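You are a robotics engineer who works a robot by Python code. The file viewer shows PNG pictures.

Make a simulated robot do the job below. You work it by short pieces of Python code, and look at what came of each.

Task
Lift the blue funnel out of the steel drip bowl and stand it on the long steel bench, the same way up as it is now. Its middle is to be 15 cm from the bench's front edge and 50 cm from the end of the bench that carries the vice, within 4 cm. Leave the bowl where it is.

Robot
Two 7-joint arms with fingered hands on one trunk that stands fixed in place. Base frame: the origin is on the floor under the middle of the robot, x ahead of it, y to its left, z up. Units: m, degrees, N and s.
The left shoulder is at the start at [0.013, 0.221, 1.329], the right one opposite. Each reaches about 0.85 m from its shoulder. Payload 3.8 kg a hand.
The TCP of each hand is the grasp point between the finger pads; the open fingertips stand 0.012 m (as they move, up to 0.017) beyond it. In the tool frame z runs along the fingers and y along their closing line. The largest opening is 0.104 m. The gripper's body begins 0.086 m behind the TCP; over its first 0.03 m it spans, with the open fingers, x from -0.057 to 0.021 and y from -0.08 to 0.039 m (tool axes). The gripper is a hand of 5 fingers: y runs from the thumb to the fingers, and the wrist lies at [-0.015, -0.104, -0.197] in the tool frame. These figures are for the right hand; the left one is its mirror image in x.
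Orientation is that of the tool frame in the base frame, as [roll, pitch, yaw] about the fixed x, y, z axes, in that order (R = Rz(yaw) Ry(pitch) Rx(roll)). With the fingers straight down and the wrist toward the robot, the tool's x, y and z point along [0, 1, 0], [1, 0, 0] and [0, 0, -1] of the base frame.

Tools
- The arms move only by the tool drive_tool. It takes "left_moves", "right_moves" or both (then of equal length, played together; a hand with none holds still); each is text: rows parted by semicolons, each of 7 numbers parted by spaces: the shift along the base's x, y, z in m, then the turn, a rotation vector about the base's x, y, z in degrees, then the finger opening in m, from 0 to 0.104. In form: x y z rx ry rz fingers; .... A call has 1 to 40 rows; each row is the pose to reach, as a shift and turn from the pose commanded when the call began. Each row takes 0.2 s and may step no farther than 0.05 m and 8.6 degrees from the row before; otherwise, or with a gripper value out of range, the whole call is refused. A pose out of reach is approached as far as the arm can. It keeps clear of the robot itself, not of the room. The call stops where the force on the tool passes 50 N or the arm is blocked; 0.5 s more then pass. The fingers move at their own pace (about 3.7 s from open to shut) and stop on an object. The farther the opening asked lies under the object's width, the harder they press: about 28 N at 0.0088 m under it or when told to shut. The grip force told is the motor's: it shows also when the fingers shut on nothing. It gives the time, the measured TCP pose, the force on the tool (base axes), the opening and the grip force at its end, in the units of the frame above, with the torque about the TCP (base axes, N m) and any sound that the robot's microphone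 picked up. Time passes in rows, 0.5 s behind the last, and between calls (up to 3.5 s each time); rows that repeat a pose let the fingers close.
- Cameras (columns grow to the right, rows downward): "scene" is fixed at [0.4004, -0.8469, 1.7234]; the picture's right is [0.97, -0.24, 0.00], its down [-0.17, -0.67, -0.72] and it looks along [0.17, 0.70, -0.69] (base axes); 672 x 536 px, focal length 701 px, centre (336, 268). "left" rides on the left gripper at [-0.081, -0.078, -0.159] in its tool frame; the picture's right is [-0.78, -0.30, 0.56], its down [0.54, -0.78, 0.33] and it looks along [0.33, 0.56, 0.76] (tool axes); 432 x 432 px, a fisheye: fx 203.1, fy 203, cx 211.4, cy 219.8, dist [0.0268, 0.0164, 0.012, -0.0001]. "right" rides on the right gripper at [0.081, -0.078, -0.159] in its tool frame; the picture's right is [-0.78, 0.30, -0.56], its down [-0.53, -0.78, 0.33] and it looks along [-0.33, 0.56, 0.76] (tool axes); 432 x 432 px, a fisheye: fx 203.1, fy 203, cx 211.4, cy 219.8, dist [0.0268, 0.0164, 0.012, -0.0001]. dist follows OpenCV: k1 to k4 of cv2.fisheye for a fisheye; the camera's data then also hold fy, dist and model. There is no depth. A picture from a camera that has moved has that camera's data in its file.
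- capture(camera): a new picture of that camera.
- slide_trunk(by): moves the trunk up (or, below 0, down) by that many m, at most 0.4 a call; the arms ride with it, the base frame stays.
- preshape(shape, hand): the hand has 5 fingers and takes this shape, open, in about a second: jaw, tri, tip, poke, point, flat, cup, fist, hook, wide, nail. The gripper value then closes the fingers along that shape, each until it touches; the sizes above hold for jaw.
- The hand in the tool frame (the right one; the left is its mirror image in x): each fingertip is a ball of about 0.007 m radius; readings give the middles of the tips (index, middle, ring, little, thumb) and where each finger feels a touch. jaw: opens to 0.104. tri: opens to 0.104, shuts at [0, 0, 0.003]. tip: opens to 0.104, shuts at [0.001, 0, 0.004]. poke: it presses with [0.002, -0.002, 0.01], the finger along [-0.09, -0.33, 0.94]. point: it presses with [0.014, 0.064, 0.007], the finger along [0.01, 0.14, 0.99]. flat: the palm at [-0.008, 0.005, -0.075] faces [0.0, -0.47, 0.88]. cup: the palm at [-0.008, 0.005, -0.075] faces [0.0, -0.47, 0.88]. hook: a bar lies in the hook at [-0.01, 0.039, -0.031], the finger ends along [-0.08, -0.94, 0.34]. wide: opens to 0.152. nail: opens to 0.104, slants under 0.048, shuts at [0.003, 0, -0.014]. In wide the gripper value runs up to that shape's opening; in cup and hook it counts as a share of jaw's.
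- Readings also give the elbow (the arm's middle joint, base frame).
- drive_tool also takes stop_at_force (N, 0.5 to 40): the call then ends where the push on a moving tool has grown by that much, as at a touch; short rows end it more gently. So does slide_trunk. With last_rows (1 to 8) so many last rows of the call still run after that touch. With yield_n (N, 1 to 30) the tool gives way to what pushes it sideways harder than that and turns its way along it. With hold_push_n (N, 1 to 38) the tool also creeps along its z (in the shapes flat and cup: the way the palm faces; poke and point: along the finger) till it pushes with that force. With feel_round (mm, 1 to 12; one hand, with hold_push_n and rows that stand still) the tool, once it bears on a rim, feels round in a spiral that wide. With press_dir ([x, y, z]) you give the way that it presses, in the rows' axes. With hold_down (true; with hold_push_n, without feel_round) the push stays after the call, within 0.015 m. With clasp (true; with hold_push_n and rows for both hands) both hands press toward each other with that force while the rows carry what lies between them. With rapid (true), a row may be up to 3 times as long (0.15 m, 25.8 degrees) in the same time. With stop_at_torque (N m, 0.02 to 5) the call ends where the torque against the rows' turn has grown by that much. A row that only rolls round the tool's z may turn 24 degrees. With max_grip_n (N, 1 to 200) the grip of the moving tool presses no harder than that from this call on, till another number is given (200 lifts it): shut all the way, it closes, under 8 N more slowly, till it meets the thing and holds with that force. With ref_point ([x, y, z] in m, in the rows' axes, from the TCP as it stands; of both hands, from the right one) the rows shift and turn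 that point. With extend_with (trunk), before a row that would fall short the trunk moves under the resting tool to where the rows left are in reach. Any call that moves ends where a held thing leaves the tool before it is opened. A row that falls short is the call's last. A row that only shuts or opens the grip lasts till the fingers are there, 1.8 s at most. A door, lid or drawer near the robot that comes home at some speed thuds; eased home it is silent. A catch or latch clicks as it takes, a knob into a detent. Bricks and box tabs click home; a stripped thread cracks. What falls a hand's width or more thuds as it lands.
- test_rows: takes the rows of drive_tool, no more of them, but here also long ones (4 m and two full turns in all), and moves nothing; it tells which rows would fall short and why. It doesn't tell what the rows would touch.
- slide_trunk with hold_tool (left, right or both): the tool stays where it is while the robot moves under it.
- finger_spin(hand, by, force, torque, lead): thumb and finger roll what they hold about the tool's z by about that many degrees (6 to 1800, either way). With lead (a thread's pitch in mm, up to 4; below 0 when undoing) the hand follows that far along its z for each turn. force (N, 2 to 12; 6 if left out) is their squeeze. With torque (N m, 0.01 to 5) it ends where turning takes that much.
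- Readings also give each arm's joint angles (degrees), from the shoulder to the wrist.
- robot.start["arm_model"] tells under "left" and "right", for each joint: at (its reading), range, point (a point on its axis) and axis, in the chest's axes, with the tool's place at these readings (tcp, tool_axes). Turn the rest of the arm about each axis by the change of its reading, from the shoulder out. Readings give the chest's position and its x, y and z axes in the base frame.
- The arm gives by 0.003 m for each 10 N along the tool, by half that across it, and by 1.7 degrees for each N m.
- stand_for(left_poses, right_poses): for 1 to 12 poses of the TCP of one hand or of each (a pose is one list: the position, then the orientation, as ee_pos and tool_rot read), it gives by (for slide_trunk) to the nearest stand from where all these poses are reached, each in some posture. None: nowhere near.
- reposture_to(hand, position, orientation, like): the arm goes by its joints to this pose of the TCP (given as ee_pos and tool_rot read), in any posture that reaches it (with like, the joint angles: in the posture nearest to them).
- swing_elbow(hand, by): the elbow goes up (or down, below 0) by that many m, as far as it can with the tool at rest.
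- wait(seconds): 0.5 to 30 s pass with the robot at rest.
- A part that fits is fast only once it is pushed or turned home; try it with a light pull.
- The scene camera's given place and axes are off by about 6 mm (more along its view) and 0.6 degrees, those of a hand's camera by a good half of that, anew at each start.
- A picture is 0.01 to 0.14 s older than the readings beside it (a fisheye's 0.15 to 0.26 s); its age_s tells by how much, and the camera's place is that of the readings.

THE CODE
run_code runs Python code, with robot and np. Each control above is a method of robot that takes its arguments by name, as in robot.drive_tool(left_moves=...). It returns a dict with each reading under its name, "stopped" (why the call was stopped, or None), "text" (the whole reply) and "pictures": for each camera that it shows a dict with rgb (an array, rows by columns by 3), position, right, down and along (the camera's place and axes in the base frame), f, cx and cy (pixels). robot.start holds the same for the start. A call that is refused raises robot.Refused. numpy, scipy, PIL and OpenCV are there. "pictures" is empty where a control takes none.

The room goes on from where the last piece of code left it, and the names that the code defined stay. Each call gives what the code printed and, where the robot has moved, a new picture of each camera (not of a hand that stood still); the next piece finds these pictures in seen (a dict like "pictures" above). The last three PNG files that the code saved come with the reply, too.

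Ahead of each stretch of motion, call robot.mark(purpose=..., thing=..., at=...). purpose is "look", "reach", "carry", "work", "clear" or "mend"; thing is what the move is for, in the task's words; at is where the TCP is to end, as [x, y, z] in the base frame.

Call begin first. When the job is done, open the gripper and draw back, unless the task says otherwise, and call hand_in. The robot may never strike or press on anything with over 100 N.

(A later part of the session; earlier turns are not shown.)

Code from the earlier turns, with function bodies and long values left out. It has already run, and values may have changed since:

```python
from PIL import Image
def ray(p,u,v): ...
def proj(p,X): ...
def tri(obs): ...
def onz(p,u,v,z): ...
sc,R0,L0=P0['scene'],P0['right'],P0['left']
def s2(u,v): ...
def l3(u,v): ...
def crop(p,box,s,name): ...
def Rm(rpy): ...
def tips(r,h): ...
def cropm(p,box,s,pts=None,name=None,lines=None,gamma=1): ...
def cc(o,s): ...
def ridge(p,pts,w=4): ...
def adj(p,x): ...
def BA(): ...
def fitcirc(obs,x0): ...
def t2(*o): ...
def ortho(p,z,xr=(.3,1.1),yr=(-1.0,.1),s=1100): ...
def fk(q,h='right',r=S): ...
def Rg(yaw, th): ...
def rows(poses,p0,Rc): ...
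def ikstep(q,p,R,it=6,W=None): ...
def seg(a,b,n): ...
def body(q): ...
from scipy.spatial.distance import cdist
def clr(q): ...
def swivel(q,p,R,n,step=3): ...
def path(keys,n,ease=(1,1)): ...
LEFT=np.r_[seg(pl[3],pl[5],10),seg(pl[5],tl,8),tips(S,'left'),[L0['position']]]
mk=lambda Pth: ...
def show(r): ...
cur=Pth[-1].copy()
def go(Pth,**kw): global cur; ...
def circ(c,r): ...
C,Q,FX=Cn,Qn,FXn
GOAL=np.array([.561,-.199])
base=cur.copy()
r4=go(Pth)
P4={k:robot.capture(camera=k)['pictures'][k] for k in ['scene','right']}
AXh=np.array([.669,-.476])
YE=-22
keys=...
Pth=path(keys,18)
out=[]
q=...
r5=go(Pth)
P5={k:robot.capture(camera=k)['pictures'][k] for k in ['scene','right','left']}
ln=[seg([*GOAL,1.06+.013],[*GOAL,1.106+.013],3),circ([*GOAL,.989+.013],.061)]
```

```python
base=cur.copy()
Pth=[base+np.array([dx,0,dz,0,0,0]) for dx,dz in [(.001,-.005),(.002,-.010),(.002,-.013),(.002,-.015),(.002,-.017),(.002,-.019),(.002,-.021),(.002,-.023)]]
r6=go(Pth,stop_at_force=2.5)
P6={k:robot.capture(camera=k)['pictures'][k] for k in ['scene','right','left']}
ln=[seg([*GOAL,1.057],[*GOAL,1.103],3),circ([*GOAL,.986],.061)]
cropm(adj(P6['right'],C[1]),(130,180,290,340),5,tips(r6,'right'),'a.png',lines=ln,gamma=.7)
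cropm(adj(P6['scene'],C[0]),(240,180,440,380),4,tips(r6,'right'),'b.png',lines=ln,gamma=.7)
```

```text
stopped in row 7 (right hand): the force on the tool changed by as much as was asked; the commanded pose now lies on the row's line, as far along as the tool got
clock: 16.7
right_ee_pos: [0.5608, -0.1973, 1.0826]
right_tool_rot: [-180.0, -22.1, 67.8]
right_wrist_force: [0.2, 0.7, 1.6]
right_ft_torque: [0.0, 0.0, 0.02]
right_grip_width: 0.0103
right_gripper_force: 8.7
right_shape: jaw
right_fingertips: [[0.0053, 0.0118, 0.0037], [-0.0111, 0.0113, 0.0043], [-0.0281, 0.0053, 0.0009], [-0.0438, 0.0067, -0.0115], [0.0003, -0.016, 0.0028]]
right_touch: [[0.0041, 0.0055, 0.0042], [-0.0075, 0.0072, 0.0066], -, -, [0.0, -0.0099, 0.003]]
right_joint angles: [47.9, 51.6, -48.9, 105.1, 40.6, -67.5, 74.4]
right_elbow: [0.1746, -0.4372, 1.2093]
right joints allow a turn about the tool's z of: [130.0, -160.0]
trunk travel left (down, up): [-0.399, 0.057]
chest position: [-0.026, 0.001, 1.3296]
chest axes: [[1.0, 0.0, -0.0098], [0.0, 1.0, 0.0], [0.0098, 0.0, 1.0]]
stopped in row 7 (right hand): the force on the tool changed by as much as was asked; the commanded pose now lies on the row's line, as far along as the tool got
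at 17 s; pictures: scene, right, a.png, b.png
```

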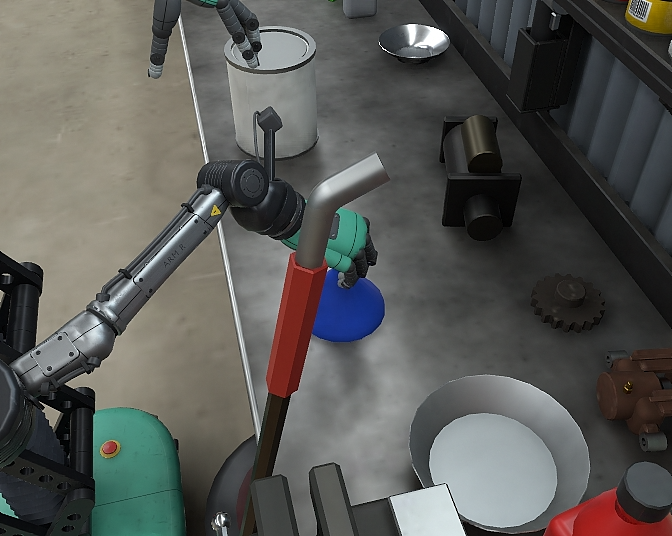

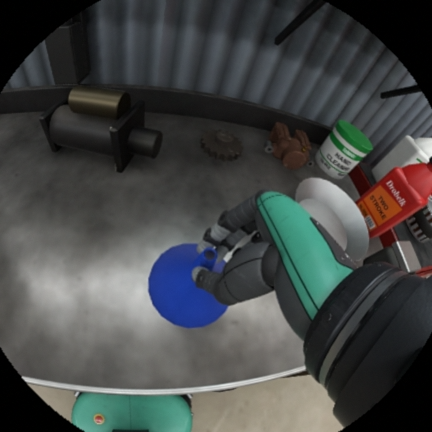

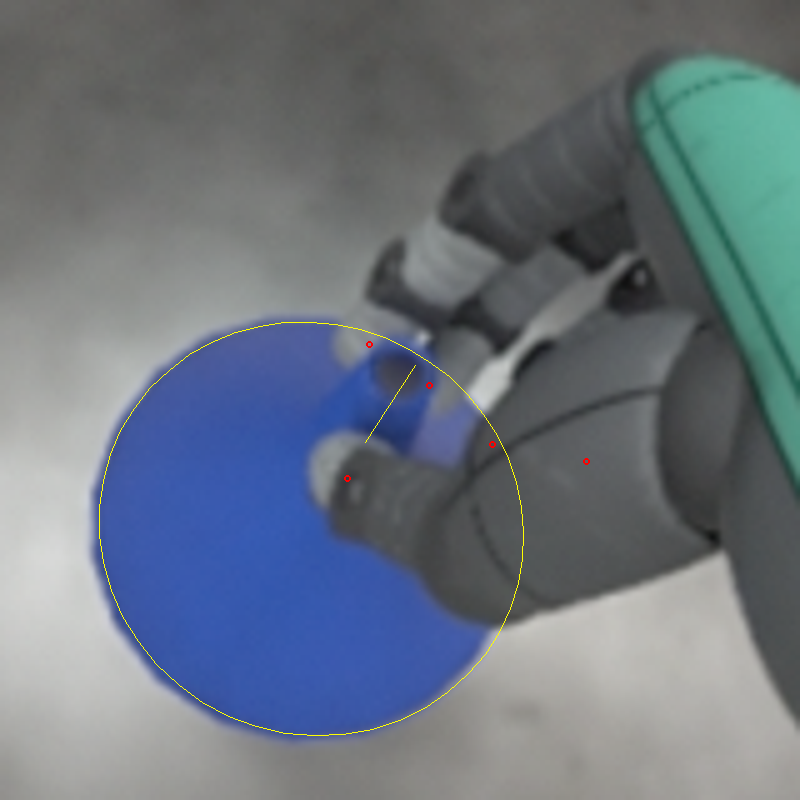

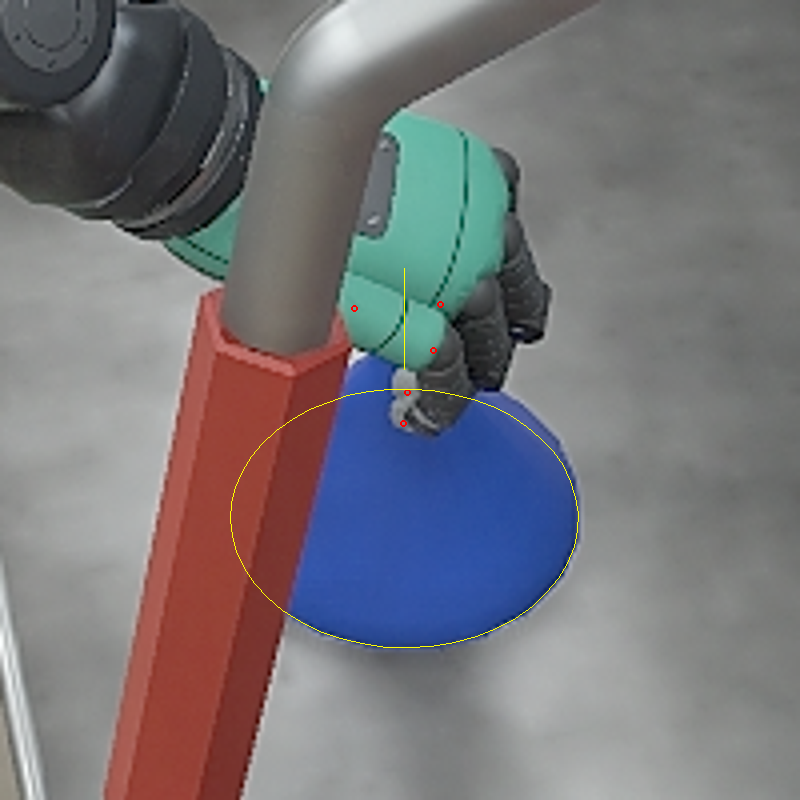

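```python
cur=np.array([.563,-.199,1.082,YE,-22,0.])
o=cur.copy(); o[5]=.046
keys=[o,[.562,-.199,1.12,YE,-22,.062],[.54,-.212,1.158,YE,-21,.078],[.43,-.25,1.20,-18,-14,.104]]
Pth=np.r_[[o],path(keys,11)]; q=np.array(r6['right_joint angles']); out=[]
for k in Pth:
    q=ikstep(q,k[:3],Rg(*k[3:5])); out.append([min(clr(q).values()),min(cdist(P,LEFT).min() for P,r in body(q).values())])
print(np.round(out,3).T); tx=robot.test_rows(right_moves=rows(mk(Pth),cur[:3],Rg(*cur[3:5])))['text']; print(tx[:80])
assert np.min(out,0)[0]>.04 and np.min(out,0)[1]>.07 and tx.startswith('every row is in reach')
robot.mark(purpose='clear',thing='blue funnel',at=[.43,-.25,1.20])
r7=go(Pth)
P7={k:robot.capture(camera=k)['pictures'][k] for k in ['scene','right','left']}
ln=[seg([*GOAL,1.057],[*GOAL,1.103],3),circ([*GOAL,.986],.061)]
cropm(adj(P7['left'],C[2]),(200,0,432,300),4,None,'a.png',lines=ln,gamma=.7)
cropm(adj(P7['scene'],C[0]),(240,180,440,380),4,None,'b.png',lines=ln,gamma=.7)
Image.fromarray(((P7['scene']['rgb'].astype(int)+sc['rgb'])//2).astype(np.uint8)).resize((1344,1072),Image.LANCZOS).save('c.png')
```

```text
[[0.102 0.102 0.103 0.104 0.108 0.114 0.12  0.122 0.115 0.107 0.104 0.103]
 [0.096 0.095 0.096 0.103 0.114 0.124 0.126 0.11  0.095 0.083 0.078 0.078]]
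every row is in reach
right fingertips at the last pose, as now bent (base frame
None
clock: 20.9
right_ee_pos: [0.4273, -0.2495, 1.2019]
right_tool_rot: [179.8, -14.2, 72.0]
right_wrist_force: [-0.1, 0.5, 0.1]
right_ft_torque: [-0.02, 0.02, -0.02]
right_grip_width: 0.1034
right_gripper_force: 0.1
right_shape: jaw
right_fingertips: [[0.0063, 0.0597, 0.0036], [-0.0113, 0.0594, 0.0035], [-0.0277, 0.0604, -0.0003], [-0.0428, 0.0568, -0.0189], [-0.0011, -0.0587, 0.0021]]
right_joint angles: [48.2, 77.7, -33.8, 132.5, 63.5, -80.5, 72.0]
right_elbow: [0.0882, -0.5043, 1.2935]
right joints allow a turn about the tool's z of: [110.0, -230.0]
trunk travel left (down, up): [-0.399, 0.057]
chest position: [-0.0257, 0.001, 1.3296]
chest axes: [[0.9999, 0.0, -0.0101], [0.0, 1.0, 0.0001], [0.0101, -0.0001, 0.9999]]
at 21 s; pictures: scene, right, a.png, b.png, c.png
```

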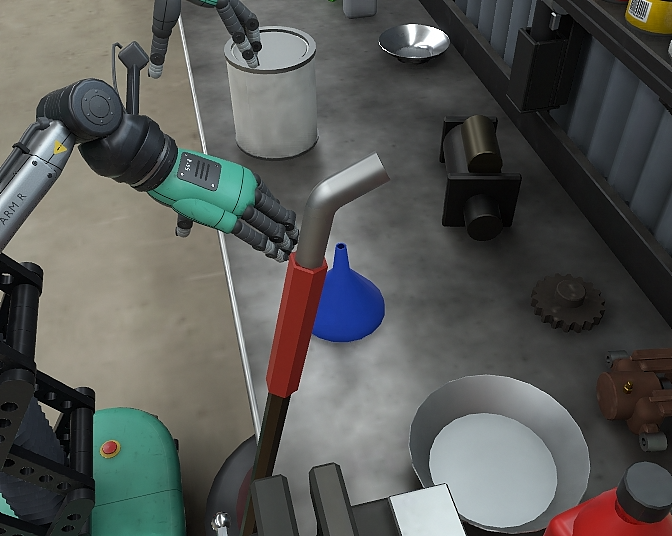

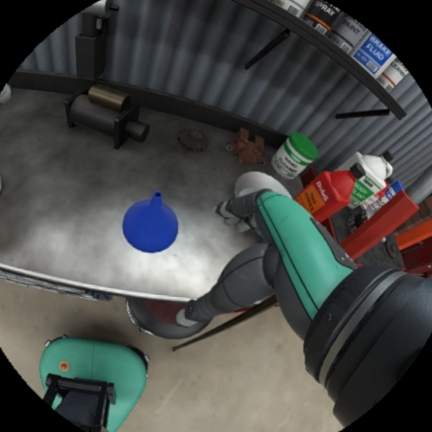

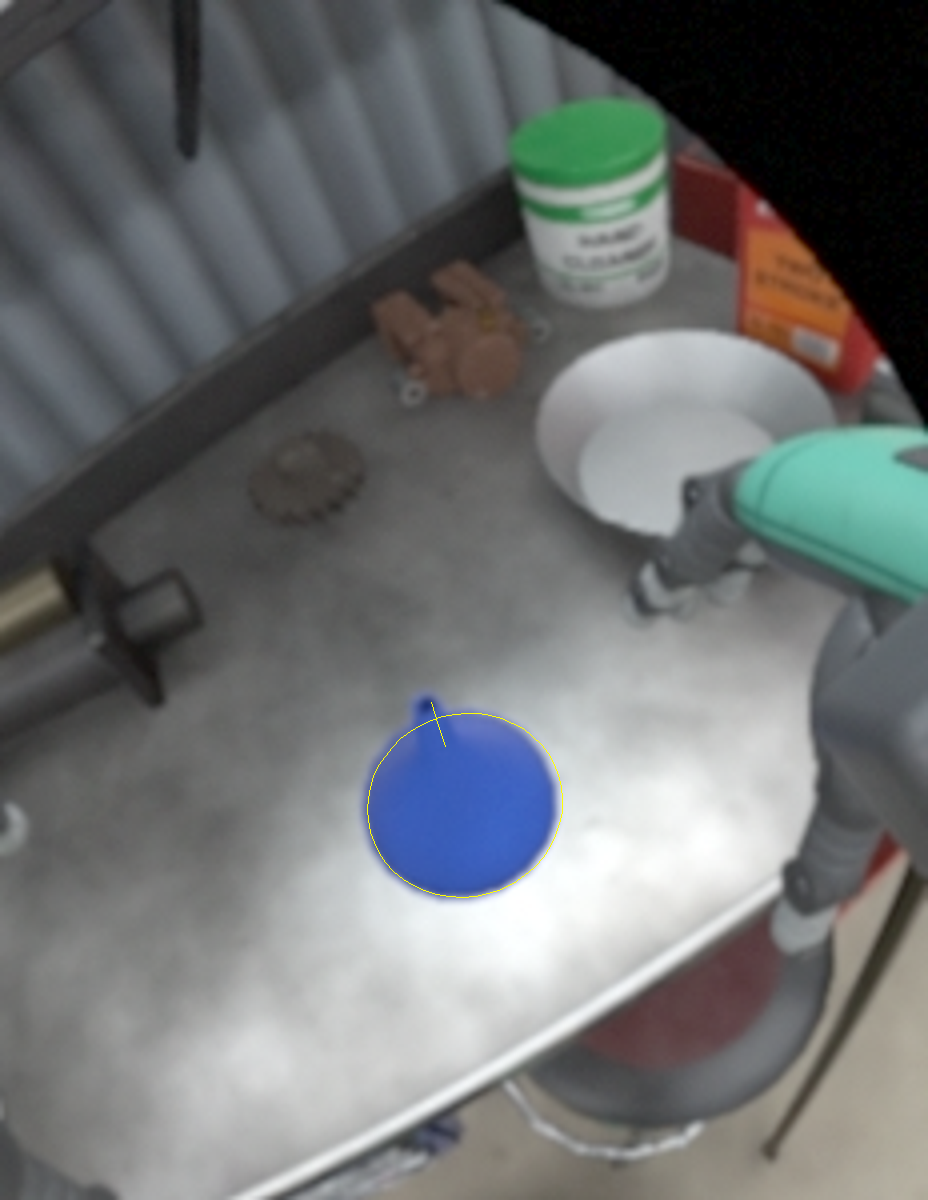

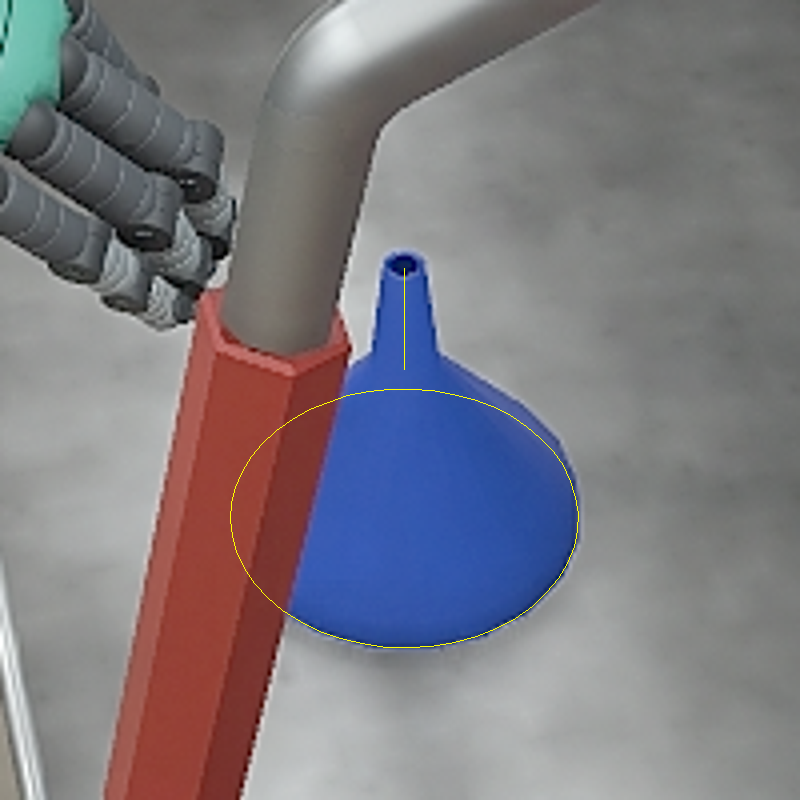

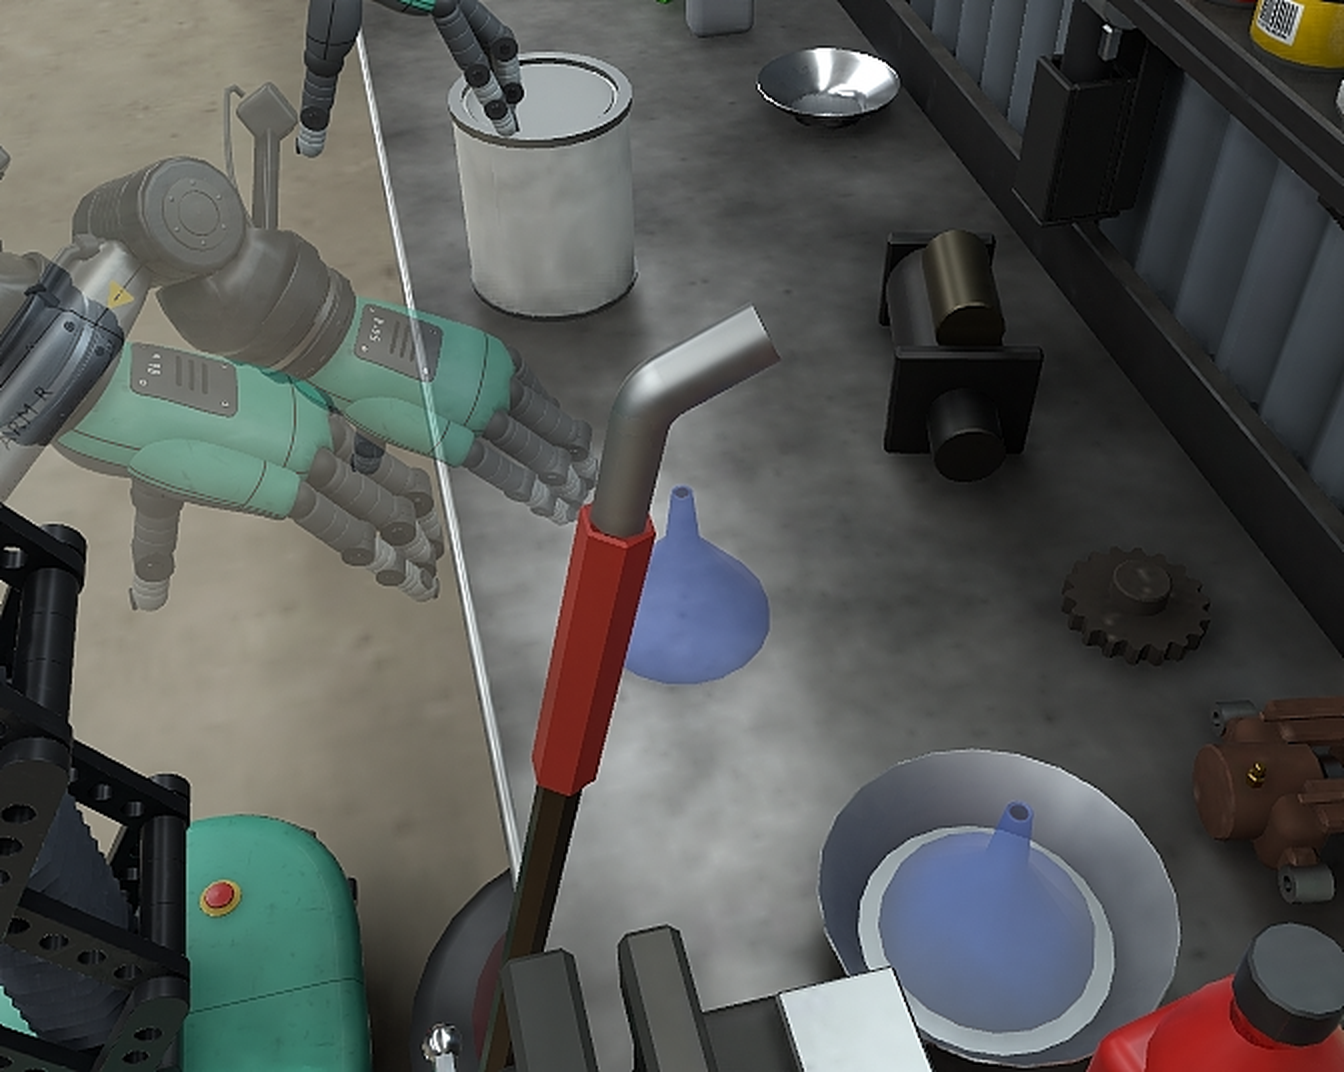

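Request:
hand_in()

```text
Handed in.
```

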